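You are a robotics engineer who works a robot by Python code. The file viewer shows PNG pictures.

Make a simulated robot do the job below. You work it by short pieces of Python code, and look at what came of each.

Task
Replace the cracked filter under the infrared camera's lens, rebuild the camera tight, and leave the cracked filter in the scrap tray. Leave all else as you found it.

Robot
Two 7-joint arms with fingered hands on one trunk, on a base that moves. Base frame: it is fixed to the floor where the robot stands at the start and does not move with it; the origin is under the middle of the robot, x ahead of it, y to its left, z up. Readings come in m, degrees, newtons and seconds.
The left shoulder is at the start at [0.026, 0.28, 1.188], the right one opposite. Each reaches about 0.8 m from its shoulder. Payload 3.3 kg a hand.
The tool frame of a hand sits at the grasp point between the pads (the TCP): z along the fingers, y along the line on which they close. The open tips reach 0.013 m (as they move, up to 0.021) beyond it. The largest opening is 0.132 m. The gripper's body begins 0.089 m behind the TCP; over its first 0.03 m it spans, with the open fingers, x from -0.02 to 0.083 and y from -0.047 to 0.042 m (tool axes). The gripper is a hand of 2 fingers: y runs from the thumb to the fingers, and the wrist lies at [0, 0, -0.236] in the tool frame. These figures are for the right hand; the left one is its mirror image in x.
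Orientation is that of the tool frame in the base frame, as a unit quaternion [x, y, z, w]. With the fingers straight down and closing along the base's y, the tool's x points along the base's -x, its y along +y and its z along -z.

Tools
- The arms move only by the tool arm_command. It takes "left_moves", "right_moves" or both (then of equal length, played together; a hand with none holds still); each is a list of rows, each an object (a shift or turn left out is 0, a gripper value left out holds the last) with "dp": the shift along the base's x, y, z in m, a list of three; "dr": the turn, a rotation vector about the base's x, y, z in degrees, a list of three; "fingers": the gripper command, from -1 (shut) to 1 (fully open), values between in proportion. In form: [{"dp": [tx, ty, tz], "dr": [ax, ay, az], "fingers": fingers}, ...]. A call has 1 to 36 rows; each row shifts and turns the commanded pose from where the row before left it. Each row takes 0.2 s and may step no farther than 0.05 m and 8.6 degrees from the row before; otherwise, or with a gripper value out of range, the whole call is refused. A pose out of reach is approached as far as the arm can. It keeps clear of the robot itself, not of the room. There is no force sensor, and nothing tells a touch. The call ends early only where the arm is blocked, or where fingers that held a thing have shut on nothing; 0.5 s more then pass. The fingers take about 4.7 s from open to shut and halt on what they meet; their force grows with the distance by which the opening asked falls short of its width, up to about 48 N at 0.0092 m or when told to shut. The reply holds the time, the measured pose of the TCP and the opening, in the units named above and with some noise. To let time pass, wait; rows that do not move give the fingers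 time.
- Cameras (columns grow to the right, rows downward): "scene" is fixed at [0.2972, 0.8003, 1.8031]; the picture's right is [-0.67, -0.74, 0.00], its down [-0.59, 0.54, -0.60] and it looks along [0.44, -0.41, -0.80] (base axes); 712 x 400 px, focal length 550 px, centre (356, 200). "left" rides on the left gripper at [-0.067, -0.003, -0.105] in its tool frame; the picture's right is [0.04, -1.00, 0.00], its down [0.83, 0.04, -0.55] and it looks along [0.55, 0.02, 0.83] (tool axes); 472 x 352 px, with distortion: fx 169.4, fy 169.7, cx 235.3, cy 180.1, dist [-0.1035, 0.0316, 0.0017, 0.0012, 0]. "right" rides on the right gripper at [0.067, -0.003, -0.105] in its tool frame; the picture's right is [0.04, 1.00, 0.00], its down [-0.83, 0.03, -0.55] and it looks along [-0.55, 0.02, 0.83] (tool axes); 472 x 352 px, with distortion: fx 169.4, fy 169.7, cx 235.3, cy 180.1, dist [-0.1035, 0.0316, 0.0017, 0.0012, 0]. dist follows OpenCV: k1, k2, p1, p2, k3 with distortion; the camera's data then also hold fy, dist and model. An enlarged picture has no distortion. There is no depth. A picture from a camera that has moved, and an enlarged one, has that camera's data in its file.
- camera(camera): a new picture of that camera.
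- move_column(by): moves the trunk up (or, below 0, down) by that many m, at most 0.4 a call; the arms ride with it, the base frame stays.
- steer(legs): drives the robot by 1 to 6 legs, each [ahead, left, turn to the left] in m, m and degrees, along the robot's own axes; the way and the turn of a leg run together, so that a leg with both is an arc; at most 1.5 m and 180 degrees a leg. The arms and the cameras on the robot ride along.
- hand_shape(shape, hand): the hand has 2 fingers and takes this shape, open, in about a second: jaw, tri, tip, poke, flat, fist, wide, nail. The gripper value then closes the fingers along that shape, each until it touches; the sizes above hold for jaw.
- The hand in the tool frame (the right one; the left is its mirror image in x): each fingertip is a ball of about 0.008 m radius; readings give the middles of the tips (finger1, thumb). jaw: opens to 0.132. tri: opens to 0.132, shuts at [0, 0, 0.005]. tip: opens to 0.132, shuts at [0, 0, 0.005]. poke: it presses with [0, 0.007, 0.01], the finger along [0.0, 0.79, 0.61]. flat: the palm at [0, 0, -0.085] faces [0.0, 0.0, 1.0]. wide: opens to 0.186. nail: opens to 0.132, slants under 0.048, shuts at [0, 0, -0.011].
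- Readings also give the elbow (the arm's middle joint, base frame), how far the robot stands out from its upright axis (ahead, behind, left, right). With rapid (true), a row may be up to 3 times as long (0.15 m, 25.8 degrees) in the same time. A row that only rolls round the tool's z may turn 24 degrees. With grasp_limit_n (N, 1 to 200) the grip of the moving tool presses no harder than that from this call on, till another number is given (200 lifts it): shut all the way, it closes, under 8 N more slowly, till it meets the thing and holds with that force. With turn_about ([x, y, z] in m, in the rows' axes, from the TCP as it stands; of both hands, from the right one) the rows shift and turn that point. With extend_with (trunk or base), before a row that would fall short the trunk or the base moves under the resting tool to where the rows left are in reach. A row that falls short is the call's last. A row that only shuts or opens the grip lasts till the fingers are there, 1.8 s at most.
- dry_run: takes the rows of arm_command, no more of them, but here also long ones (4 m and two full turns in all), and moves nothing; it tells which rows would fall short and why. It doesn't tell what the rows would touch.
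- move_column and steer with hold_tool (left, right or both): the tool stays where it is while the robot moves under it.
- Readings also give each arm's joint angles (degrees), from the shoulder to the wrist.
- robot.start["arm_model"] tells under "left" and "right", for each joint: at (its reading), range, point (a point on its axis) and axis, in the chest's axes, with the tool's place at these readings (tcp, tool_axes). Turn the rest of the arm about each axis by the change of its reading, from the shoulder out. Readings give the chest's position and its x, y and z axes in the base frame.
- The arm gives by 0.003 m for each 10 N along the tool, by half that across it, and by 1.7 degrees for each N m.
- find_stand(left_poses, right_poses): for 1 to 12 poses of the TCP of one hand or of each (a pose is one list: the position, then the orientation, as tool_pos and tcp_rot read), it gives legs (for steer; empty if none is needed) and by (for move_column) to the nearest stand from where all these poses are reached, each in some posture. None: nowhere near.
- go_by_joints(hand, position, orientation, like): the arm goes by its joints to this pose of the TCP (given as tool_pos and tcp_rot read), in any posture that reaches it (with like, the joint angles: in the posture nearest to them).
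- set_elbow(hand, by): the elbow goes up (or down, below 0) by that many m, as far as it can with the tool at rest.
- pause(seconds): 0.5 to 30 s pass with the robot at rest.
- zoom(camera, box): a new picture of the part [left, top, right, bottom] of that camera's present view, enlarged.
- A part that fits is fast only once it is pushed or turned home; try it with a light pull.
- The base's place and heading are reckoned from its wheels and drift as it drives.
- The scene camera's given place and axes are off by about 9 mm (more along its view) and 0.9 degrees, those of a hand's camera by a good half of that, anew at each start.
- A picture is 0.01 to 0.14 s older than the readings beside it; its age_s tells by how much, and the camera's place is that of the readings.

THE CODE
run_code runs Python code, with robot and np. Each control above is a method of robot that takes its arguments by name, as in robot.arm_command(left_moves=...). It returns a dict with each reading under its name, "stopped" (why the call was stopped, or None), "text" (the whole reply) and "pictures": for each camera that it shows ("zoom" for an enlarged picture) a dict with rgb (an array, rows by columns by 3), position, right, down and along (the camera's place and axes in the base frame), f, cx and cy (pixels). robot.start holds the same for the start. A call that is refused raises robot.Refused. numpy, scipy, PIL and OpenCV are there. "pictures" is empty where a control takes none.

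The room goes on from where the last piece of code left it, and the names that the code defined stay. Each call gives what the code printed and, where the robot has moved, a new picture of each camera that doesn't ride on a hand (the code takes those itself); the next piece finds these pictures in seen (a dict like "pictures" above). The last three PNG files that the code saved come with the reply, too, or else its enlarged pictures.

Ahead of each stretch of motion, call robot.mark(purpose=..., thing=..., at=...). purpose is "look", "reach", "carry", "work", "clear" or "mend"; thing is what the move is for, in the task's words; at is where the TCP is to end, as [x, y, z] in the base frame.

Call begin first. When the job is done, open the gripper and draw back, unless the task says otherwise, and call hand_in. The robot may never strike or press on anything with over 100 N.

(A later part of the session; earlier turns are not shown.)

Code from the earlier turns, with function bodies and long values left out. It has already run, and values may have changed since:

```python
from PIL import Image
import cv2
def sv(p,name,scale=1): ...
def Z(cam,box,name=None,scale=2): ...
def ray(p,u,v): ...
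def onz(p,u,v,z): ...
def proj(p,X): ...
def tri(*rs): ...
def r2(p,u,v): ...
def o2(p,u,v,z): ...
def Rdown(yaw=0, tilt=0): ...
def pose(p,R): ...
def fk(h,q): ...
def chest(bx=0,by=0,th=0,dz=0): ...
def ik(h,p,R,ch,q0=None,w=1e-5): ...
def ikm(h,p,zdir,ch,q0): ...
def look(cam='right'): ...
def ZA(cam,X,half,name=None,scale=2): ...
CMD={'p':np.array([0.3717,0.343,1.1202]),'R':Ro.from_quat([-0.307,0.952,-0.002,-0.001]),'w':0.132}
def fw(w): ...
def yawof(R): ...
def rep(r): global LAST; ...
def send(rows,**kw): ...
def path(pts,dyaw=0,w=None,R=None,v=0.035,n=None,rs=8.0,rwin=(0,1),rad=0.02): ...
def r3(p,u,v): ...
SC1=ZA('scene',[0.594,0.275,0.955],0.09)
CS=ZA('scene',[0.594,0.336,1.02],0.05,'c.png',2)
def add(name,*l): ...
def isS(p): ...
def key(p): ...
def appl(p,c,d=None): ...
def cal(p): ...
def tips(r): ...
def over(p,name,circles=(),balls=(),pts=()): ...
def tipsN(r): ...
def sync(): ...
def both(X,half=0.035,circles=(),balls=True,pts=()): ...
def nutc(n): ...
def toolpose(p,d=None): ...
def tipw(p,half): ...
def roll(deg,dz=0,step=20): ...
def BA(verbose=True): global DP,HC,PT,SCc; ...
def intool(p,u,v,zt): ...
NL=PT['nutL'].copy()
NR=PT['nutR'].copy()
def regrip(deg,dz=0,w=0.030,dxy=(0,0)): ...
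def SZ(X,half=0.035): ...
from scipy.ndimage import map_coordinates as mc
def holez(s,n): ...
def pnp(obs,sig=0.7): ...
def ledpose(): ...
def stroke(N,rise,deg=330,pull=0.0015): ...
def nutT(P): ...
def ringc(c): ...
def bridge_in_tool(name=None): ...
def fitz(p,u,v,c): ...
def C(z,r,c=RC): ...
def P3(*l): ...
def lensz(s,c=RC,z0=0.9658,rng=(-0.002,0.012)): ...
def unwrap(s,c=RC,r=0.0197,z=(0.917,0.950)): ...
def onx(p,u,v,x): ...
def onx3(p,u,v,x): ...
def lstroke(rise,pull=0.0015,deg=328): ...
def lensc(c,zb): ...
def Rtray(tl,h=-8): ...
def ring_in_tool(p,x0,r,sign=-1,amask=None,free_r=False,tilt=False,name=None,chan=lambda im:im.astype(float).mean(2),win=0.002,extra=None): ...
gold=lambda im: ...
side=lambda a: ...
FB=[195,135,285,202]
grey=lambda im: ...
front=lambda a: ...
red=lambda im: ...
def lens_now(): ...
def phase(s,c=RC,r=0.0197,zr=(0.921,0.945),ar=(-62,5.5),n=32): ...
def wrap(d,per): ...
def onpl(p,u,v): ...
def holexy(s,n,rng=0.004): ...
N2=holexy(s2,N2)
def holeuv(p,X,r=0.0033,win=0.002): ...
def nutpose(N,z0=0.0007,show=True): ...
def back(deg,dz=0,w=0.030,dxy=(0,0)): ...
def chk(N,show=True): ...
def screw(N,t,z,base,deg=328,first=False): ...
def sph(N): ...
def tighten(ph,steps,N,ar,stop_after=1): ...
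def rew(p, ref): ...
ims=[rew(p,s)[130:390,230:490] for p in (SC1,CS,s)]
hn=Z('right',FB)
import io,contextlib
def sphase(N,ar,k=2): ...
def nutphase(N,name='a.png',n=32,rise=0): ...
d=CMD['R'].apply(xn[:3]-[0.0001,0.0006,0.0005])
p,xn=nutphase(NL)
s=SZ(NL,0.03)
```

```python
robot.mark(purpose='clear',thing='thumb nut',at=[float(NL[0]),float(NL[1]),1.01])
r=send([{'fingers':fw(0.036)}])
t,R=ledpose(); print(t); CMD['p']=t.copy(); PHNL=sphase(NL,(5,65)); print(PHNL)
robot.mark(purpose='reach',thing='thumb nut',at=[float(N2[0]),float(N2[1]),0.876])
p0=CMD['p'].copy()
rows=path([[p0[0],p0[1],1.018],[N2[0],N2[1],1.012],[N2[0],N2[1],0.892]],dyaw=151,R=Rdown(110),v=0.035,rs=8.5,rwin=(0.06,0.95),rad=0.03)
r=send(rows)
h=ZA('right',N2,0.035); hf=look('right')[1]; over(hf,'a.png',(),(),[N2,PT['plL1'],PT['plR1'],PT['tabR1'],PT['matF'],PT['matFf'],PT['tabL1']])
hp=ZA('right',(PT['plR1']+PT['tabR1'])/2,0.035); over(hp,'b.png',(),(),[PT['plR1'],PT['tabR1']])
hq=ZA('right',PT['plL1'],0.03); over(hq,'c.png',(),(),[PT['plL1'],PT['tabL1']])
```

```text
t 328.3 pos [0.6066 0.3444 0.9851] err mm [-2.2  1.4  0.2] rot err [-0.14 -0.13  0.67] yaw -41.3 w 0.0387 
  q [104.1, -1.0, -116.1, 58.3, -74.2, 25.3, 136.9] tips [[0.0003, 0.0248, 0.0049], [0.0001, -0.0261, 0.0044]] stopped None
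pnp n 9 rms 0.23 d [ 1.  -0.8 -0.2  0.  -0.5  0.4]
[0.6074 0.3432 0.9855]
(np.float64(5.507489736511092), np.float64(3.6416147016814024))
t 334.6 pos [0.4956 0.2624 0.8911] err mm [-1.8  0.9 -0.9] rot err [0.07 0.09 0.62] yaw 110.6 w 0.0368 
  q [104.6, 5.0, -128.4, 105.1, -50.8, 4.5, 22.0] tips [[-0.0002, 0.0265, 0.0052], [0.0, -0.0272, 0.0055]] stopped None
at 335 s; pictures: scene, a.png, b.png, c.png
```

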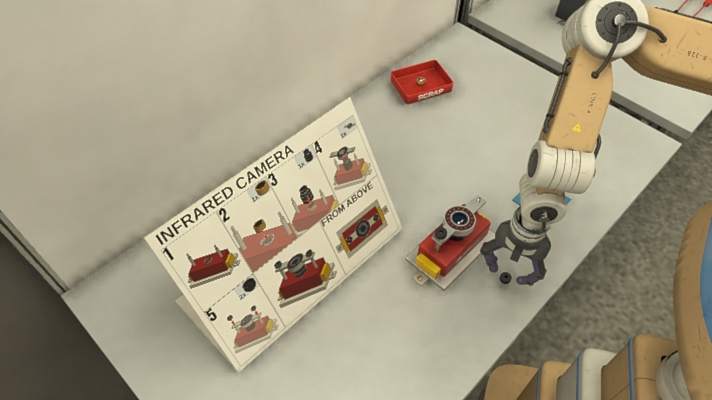

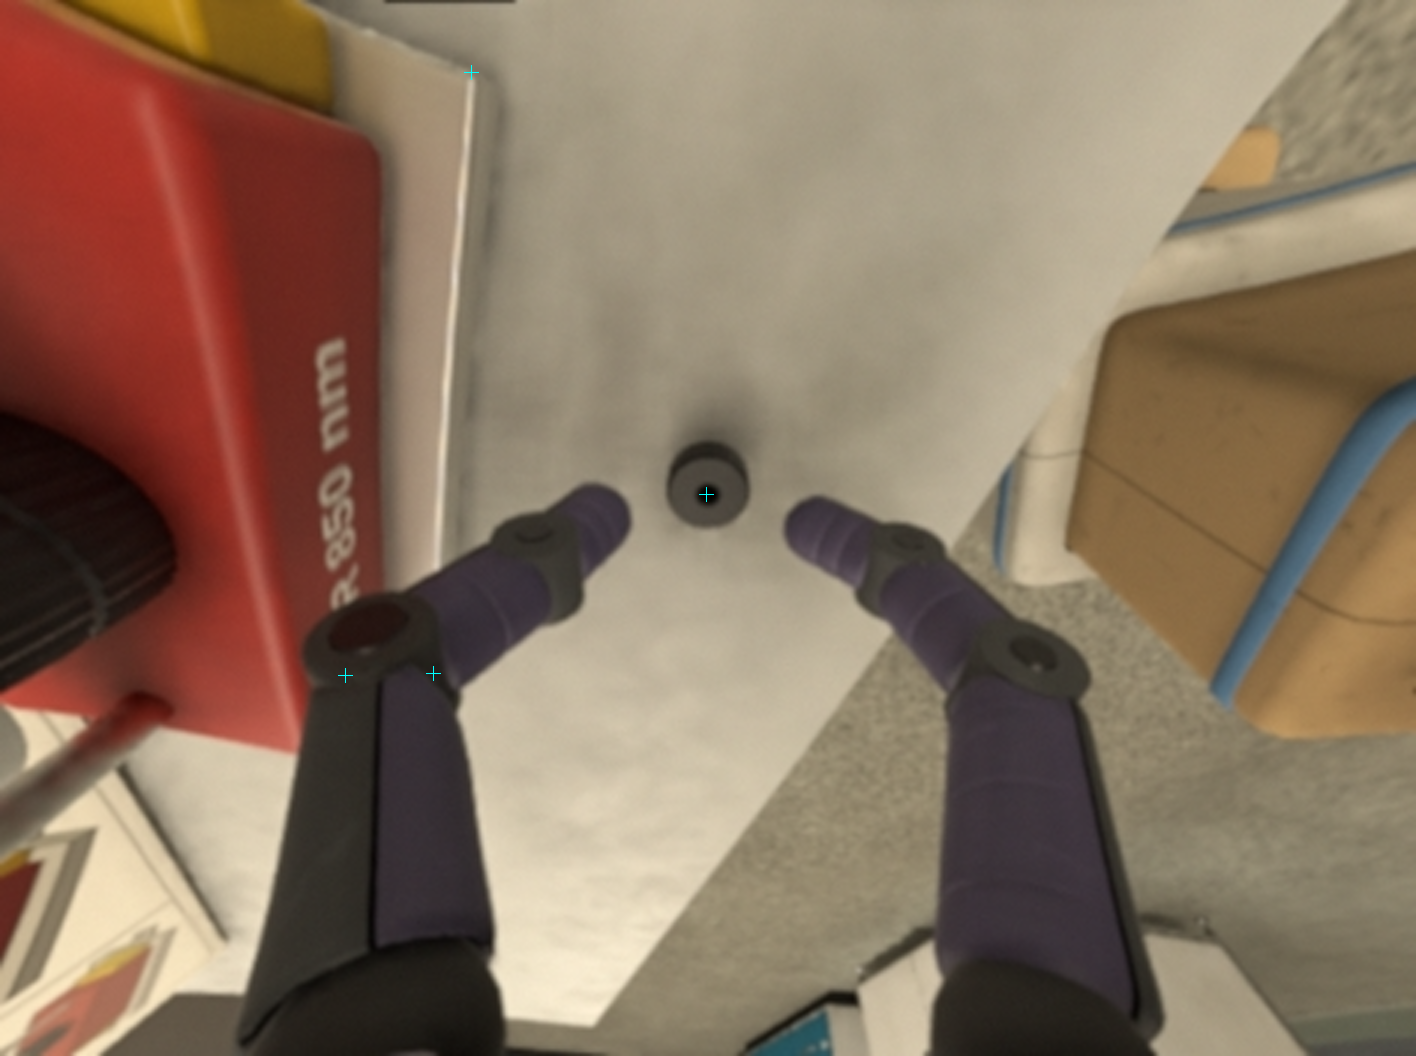

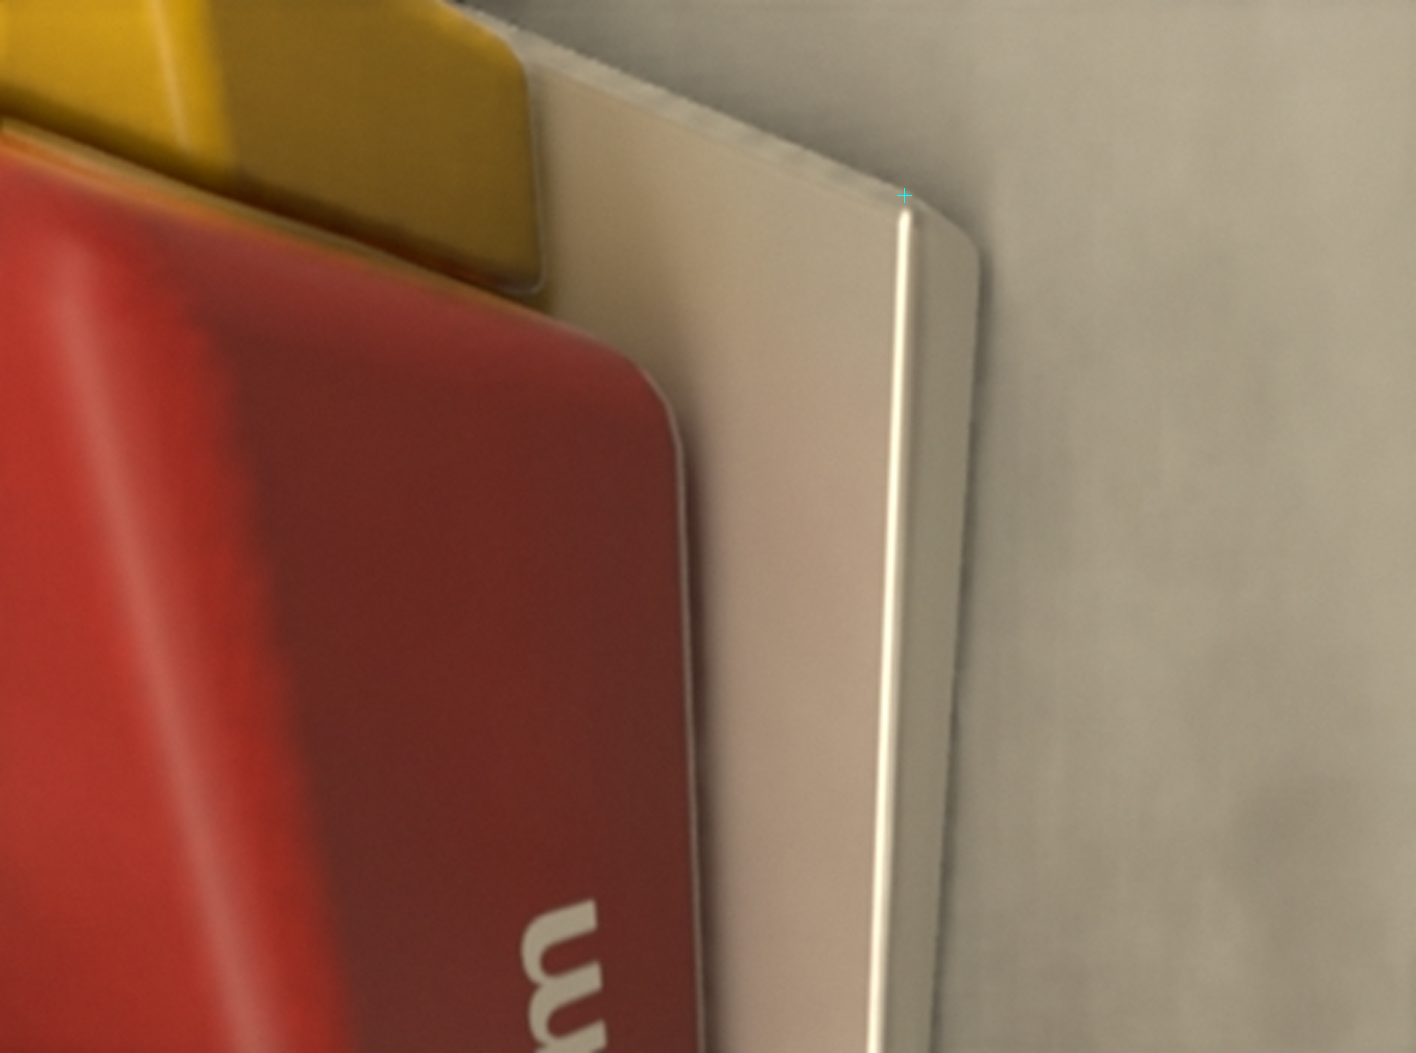

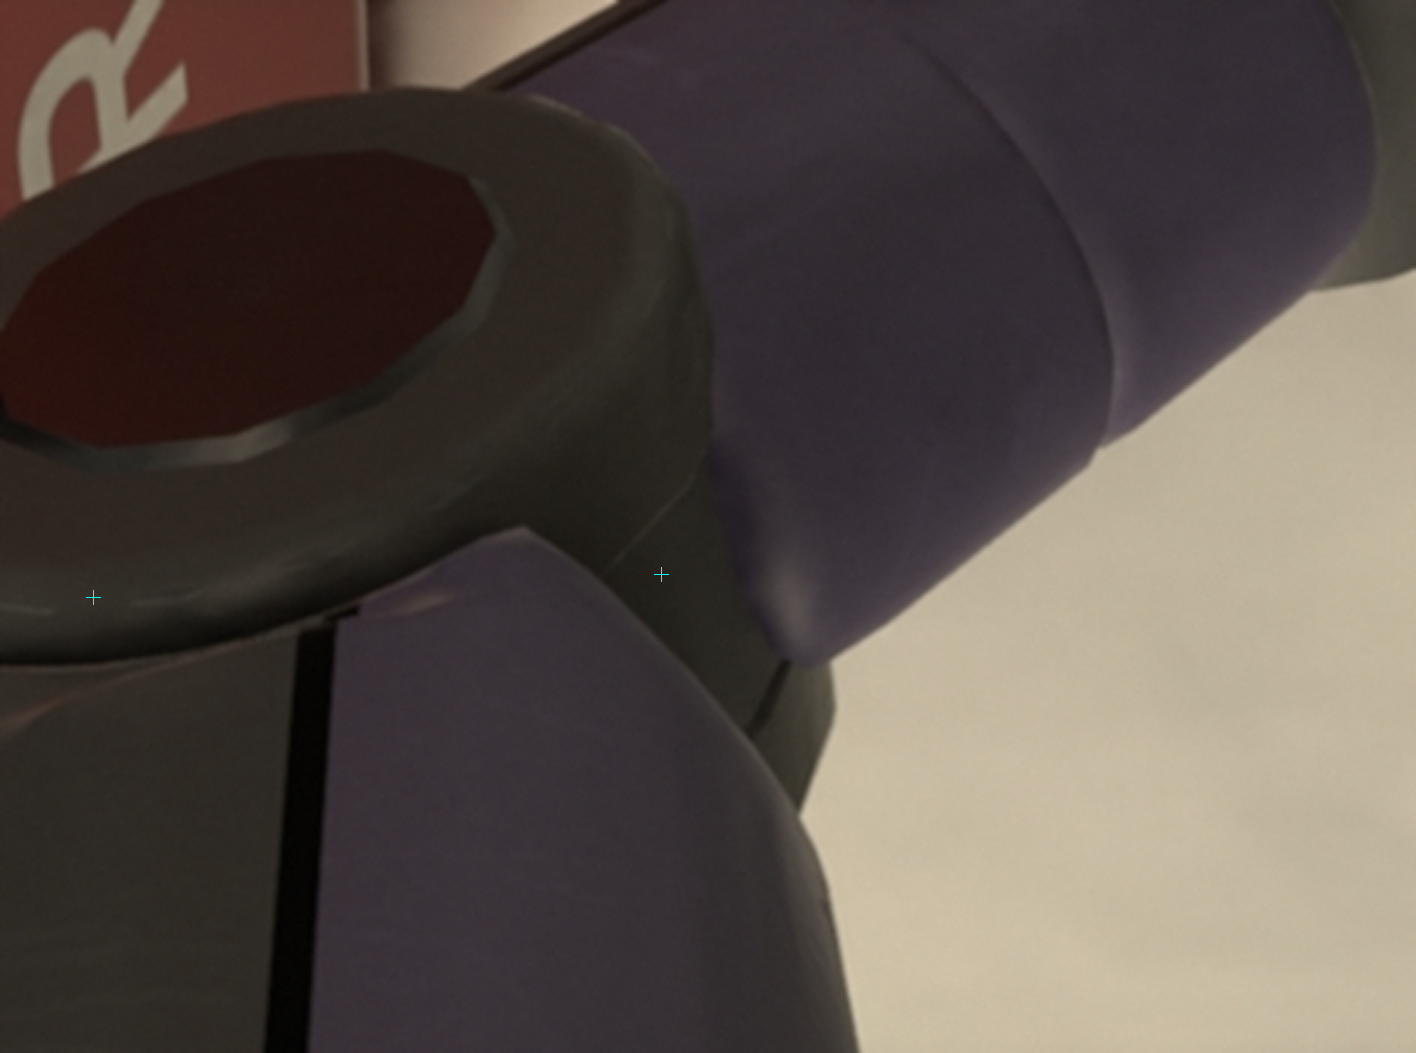

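```python
u1=holeuv(h,N2)*3
t,R=P3((h,N2,*u1),(hp,PT['plR1'],906,203))
print(t,R.apply([0,0,1])); CMD['p']=t.copy()
tg=N2+[0,0,0.0009]-R.apply([0,0.0005,0]); e=tg-t; print(e)
assert np.abs(e[:2]).max()<0.004 and -0.018<e[2]<-0.013
r=send([{'dp':[e[0],e[1],e[2]*0.45]},{'dp':[0,0,e[2]*0.35]},{'dp':[0,0,e[2]*0.2]},{'dp':[0,0,0]},{'fingers':-1}],grasp_limit_n=25)
hn=Z('right',FB); xn=ring_in_tool(hn,np.array([0,0.001,0.0005]),0.00328,sign=1,free_r=True,name='a.png',extra=[(0.001,0.01065),(0.011,0.01065)])
s=SZ(N2,0.03); over(s,'b.png',nutc(N2))
```

```text
ring in tool mm [ 1.58 -0.34 16.32  3.24] tilt [0. 0.] mad 0.05
pnp n 2 rms 0.47 d [ 0.2 -0.2  0.1  0.   0.2 -2. ]
[0.4965 0.2627 0.8919] [-0.0013 -0.0005 -1.    ]
[ 0.0013 -0.0011 -0.0155]
t 337.2 pos [0.4983 0.2607 0.8755] err mm [ 0.4 -1.  -0.9] rot err [-0.03  0.16  0.62] yaw 110.6 w 0.0185 
  q [101.7, 5.5, -128.2, 103.4, -51.5, 2.7, 20.3] tips [[-0.0007, 0.0168, 0.0042], [0.0001, -0.0135, 0.0047]] stopped None
ring in tool mm [-0.8   2.11  0.5   3.3 ] tilt [0. 0.] mad 0.17
at 337 s; pictures: scene, a.png, b.png
```

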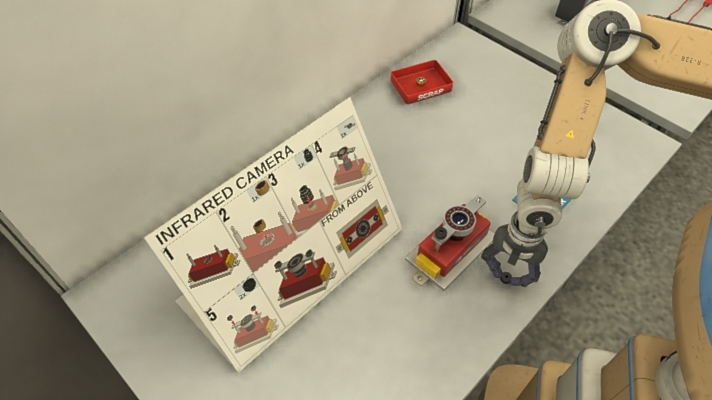

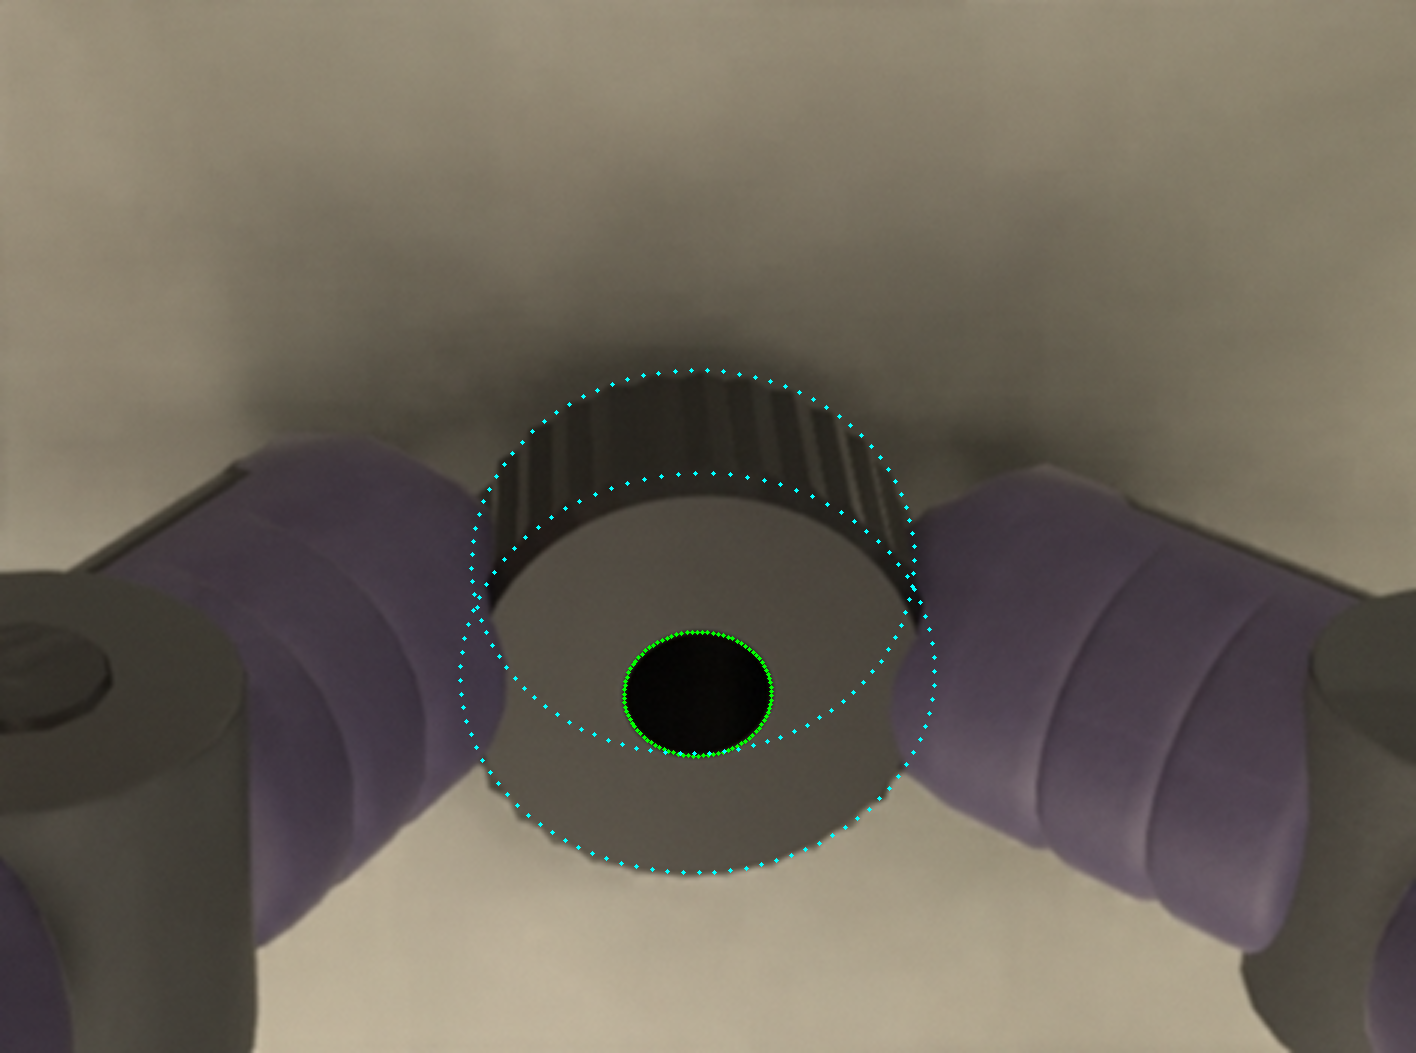

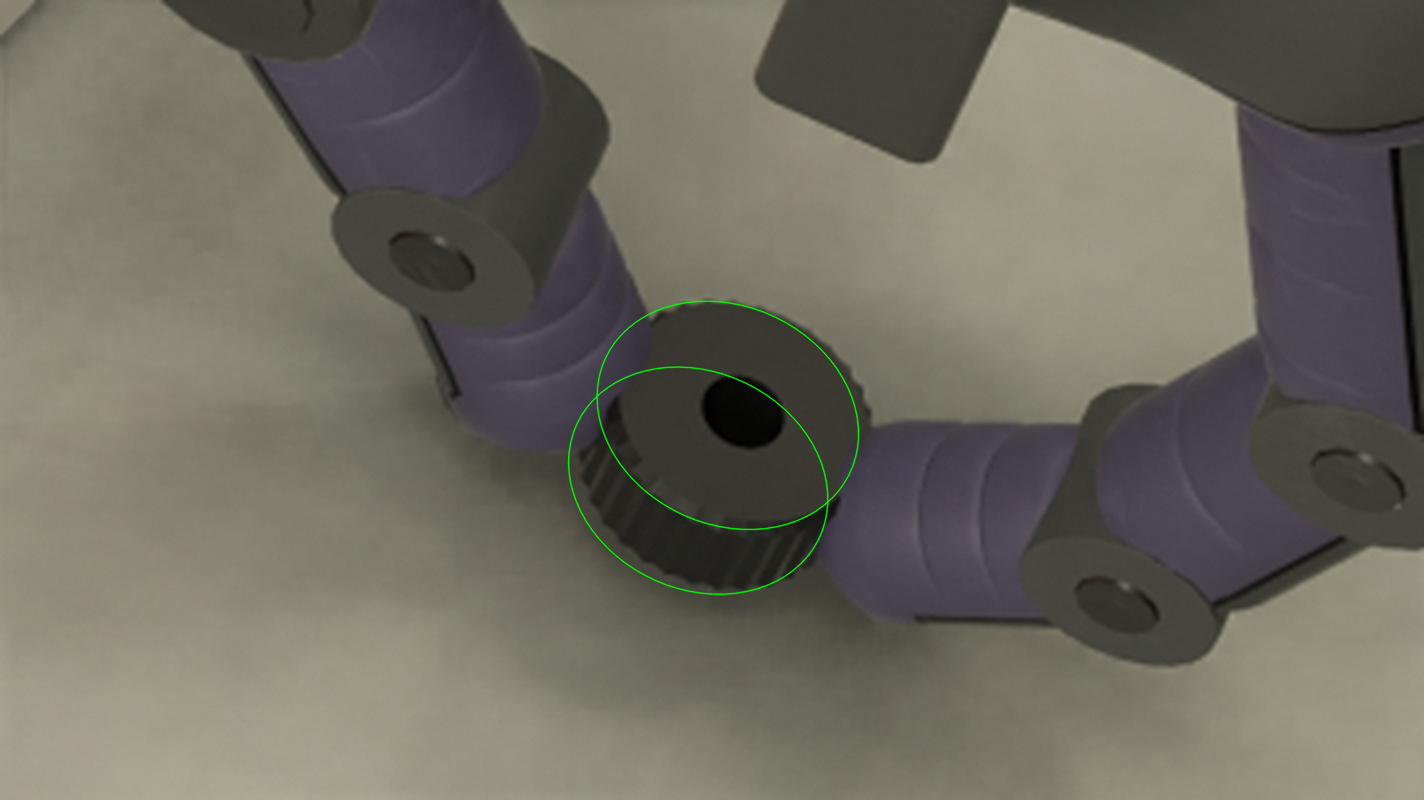

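```python
xt=ring_in_tool(hn,xn[:3],0.0033,sign=1,free_r=True,tilt=True,win=0.0008)
Rg=Rdown(275)
tg=NR-Rg.apply(xn[:3]); tg[2]=0.998
p0=CMD['p'].copy(); rows=[{'dp':[0,0,0.008]}]; CMD['p']=p0+[0,0,0.008]
rows+=path([[p0[0],p0[1],1.012],[tg[0],tg[1],1.012],tg],dyaw=165,R=Rg,v=0.032,rs=8.5,rad=0.035,rwin=(0.04,1)); CMD['p']=p0
print(len(rows)); dr_=robot.dry_run(right_moves=rows)['text']; print(dr_)
if 'every row' in dr_:
    robot.mark(purpose='carry',thing='thumb nut',at=[float(tg[0]),float(tg[1]),0.987])
    r=send(rows)
    c,t,R,hn,s,xn=nutpose(NR,0.0003)
    hz=Z('right',[207,150,265,193]); xt=ring_in_tool(hz,xn[:3],0.0033,sign=1,free_r=True,tilt=True,win=0.0008,name='c.png',extra=[(0,0.0098),(0.001,0.01065),(0.011,0.01065)])
```

```text
ring in tool mm [-0.8   2.11  0.5   3.3 ] tilt [ 1.9 -0.1] mad 0.05
27
every row is in reach
right fingertips at the last pose, as now bent (base frame): [[0.632, 0.233, 0.994], [0.601, 0.23, 0.994]]
t 343.2 pos [0.6152 0.2319 0.9979] err mm [-0.2 -0.3 -0.1] rot err [ 0.01 -0.16  0.43] yaw -84.6 w 0.0184 
  q [121.4, 18.0, -133.4, 98.5, -53.5, 24.0, -162.6] tips [[-0.0007, 0.0168, 0.0042], [0.0001, -0.0135, 0.0047]] stopped None
ring in tool mm [-0.65  1.93  0.3   3.31] tilt [0. 0.] mad 0.14
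pnp n 12 rms 0.12 d [ 1.7 -0.7  0.4 -0.6 -1.  -0.1]
tcp [0.6158 0.2309 0.9974] axis [ 0.0007 -0.0004 -1.    ] nut top rel [ 0.22 -1.22 14.79]
ring in tool mm [-0.67  1.95  0.3   3.34] tilt [ 1.5 -0.1] mad 0.05
at 343 s; pictures: scene, a.png, b.png, c.png
```

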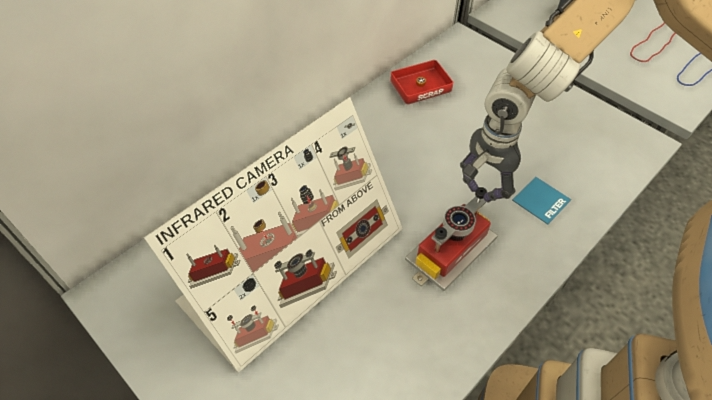

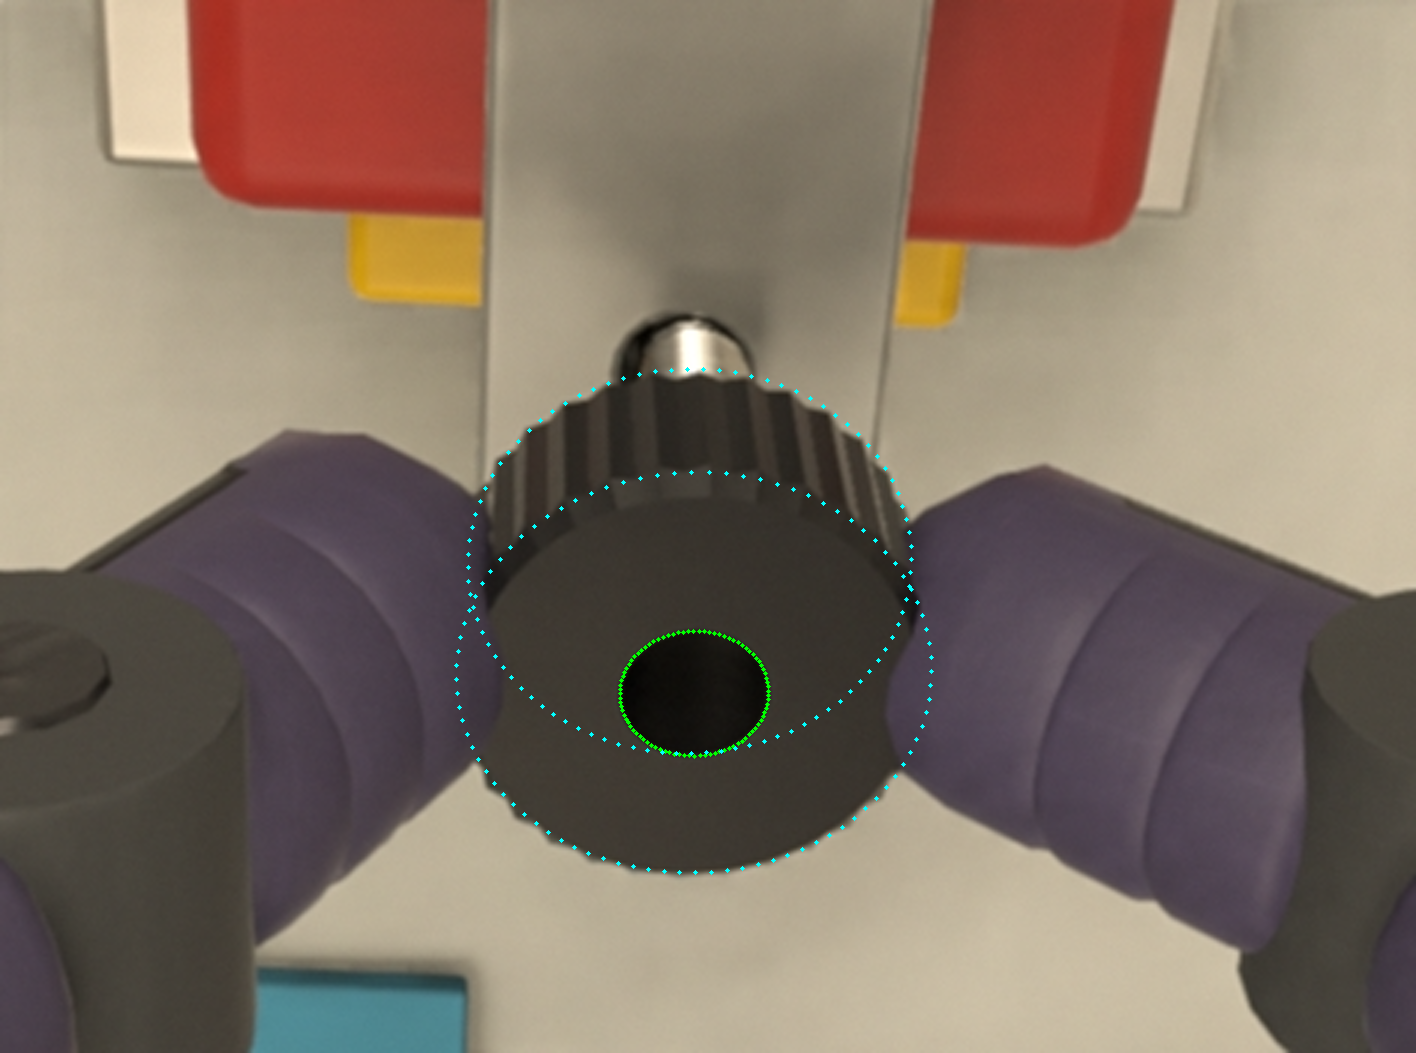

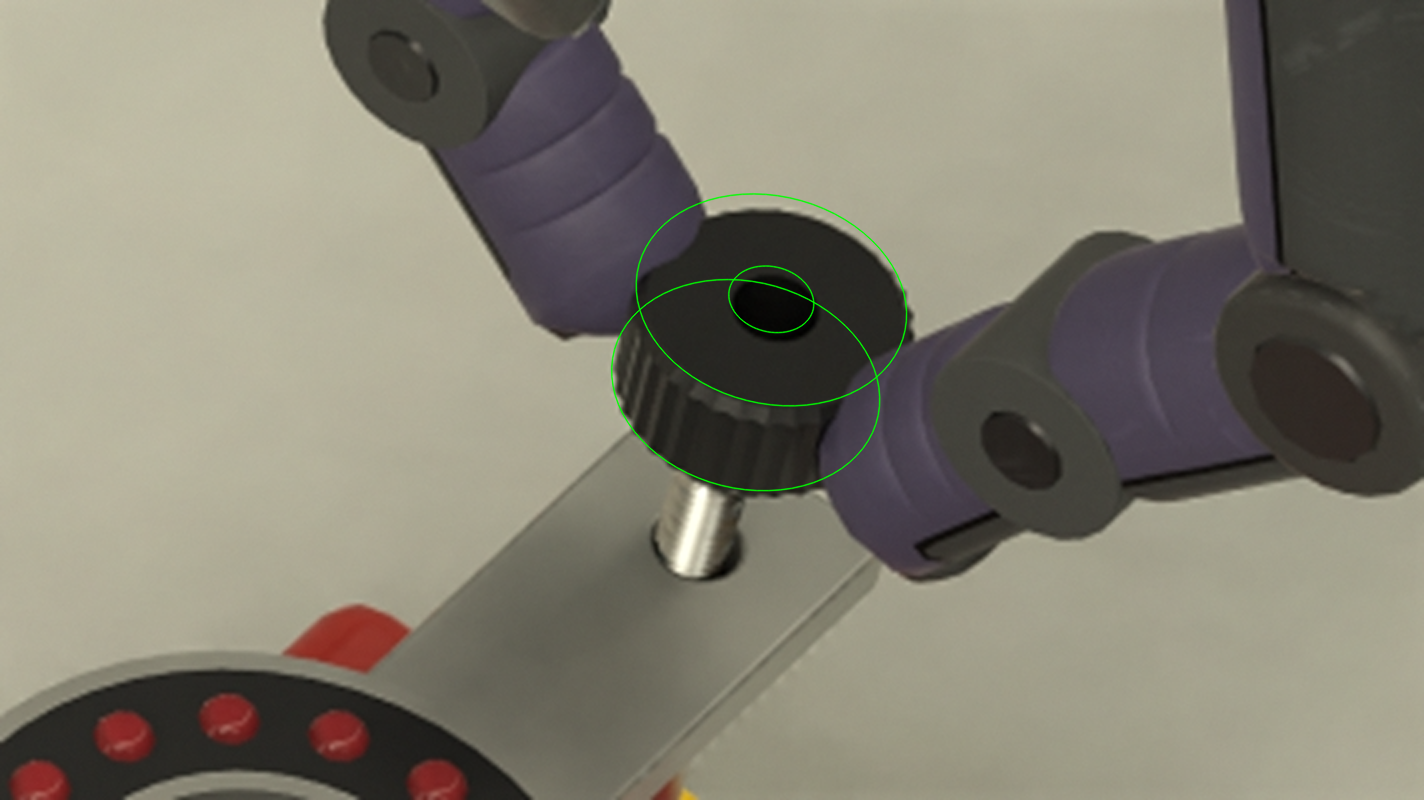

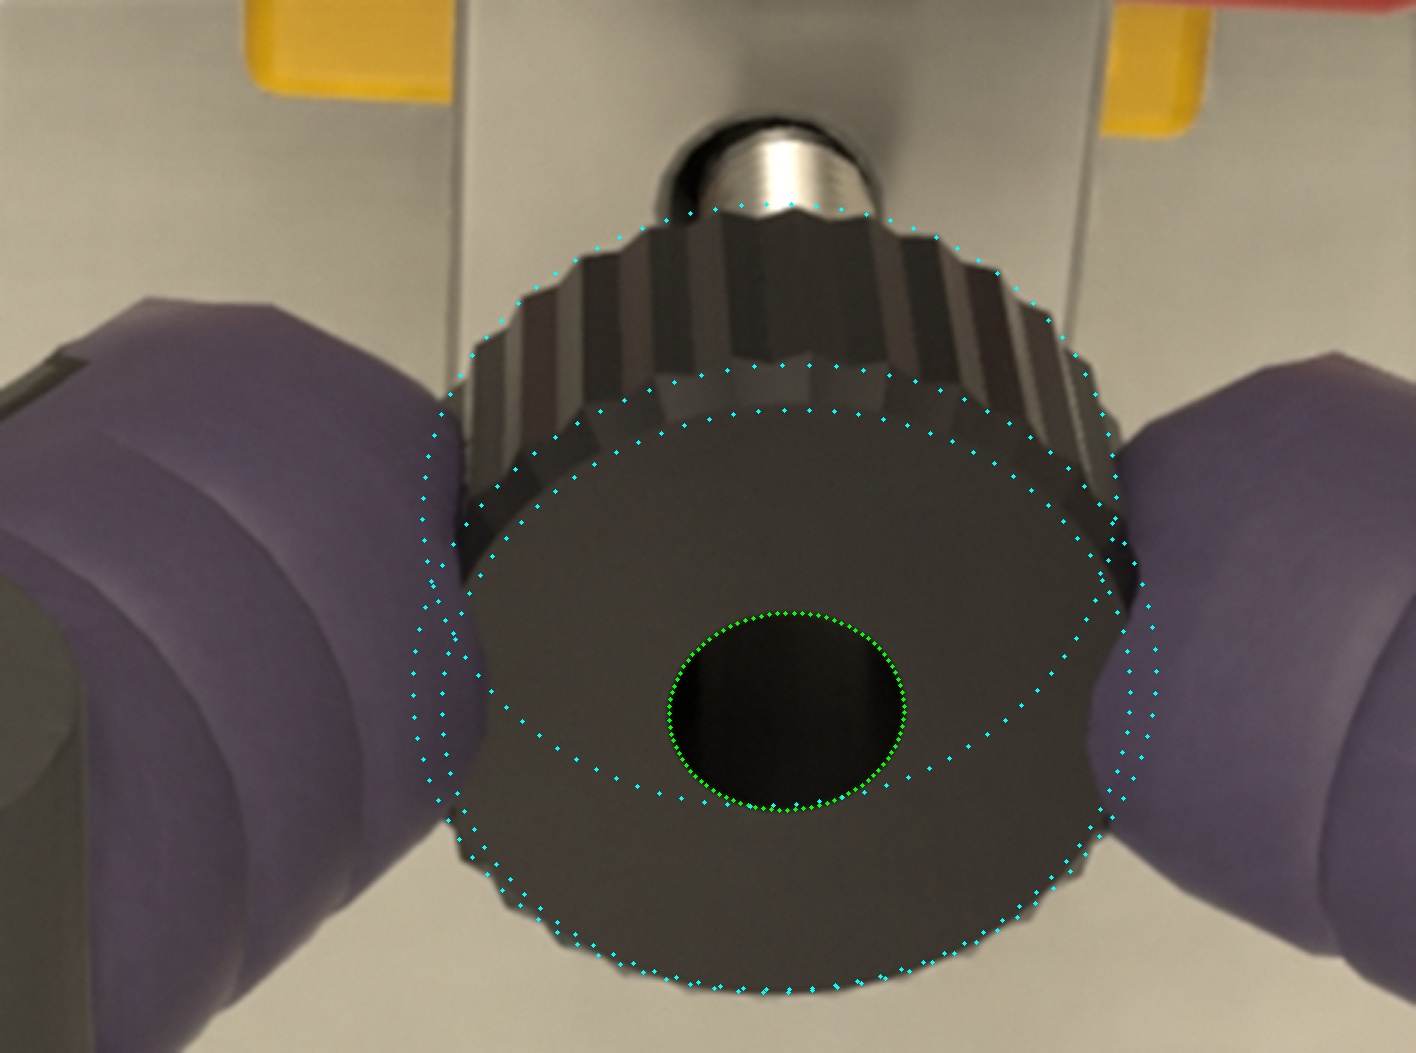

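```python
CMD['p']=t.copy()
r=send([{'dp':[0.0005,0.0012,-0.002]},{'dp':[0,0.0002,-0.002]},{'dp':[0,0,-0.002]},{'dp':[0,0,-0.002]}])
c,t,R,hn,s,xn=nutpose(NR,0.0003); print(((holexy(s,c,0.002)-NR)*1000).round(2))
```

```text
t 344.3 pos [0.6166 0.2329 0.9908] err mm [0.3 0.6 1.4] rot err [-0.08 -0.08  0.27] yaw -84.7 w 0.0184 
  q [120.3, 17.7, -133.7, 97.6, -53.1, 23.4, -162.8] tips [[-0.0002, 0.0155, 0.004], [-0.0002, -0.0151, 0.0038]] stopped None
ring in tool mm [-0.66  1.09  0.3   3.29] tilt [0. 0.] mad 0.07
pnp n 11 rms 0.13 d [ 0.4 -1.3  0.  -0.8 -0.3  0.5]
tcp [0.6174 0.2321 0.9904] axis [ 0.0026 -0.0023 -1.    ] nut top rel [ 0.97 -0.1   7.76]
[0.17 0.5  7.76]
at 344 s; pictures: scene, a.png, b.png
```

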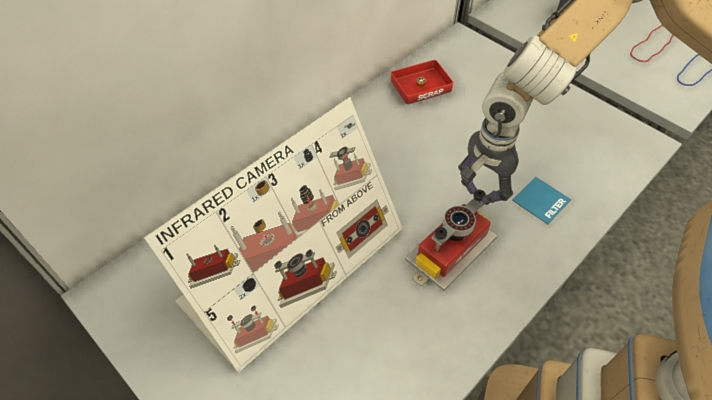

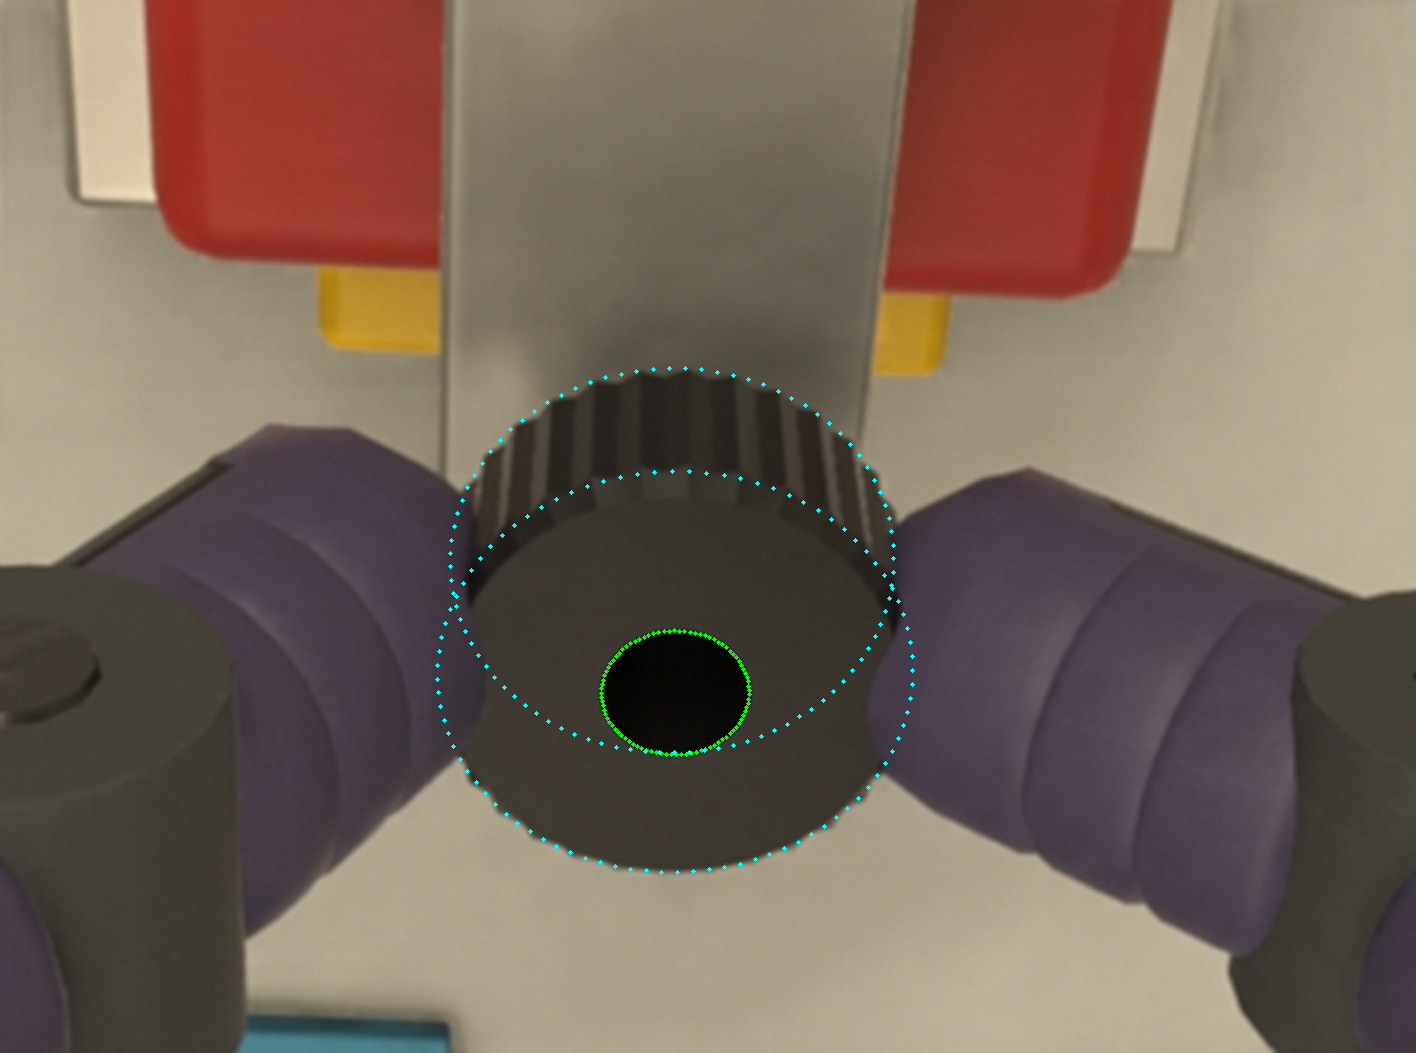

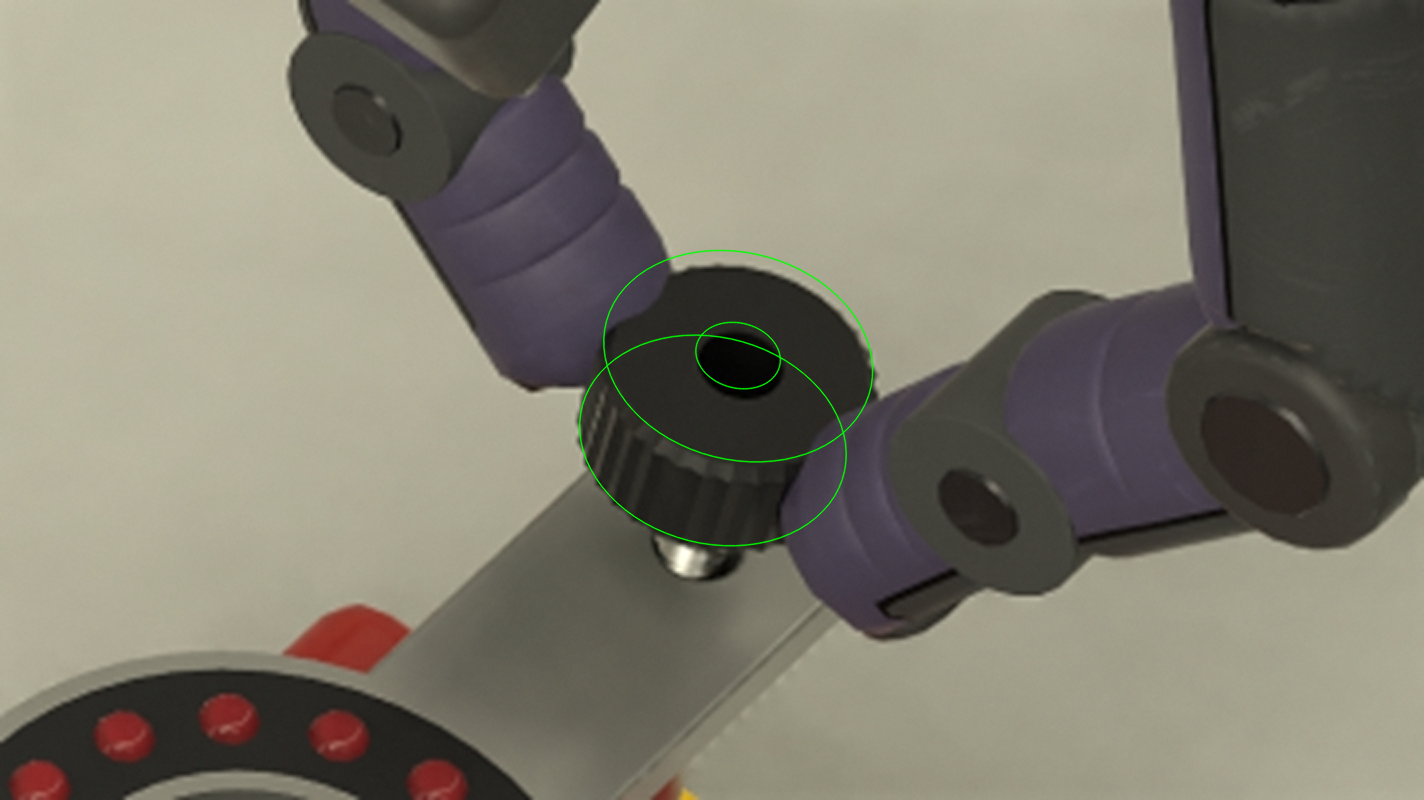

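```python
CMD['p']=t.copy()
r=send([{'dp':[0,0,-0.002]},{'dp':[0,0,-0.0016]}])
c,t,R,hn,s,xn=nutpose(NR,0.0005); print(holez(s,NR))
```

```text
t 345.0 pos [0.6165 0.2331 0.9873] err mm [-0.9  1.   0.5] rot err [-0.08 -0.08  0.27] yaw -84.7 w 0.0184 
  q [119.8, 17.8, -133.8, 97.8, -52.9, 22.8, -162.7] tips [[-0.0002, 0.0155, 0.004], [-0.0002, -0.0151, 0.0038]] stopped None
ring in tool mm [-0.78  1.21  0.5   3.32] tilt [0. 0.] mad 0.04
pnp n 11 rms 0.12 d [ 0.3 -0.9  0.2 -0.6 -0.2  0.1]
tcp [0.6171 0.2316 0.9867] axis [ 0.0021 -0.002  -1.    ] nut top rel [ 0.81 -0.69  3.85]
(19.7, 4.05)
at 345 s; pictures: scene, a.png, b.png
```

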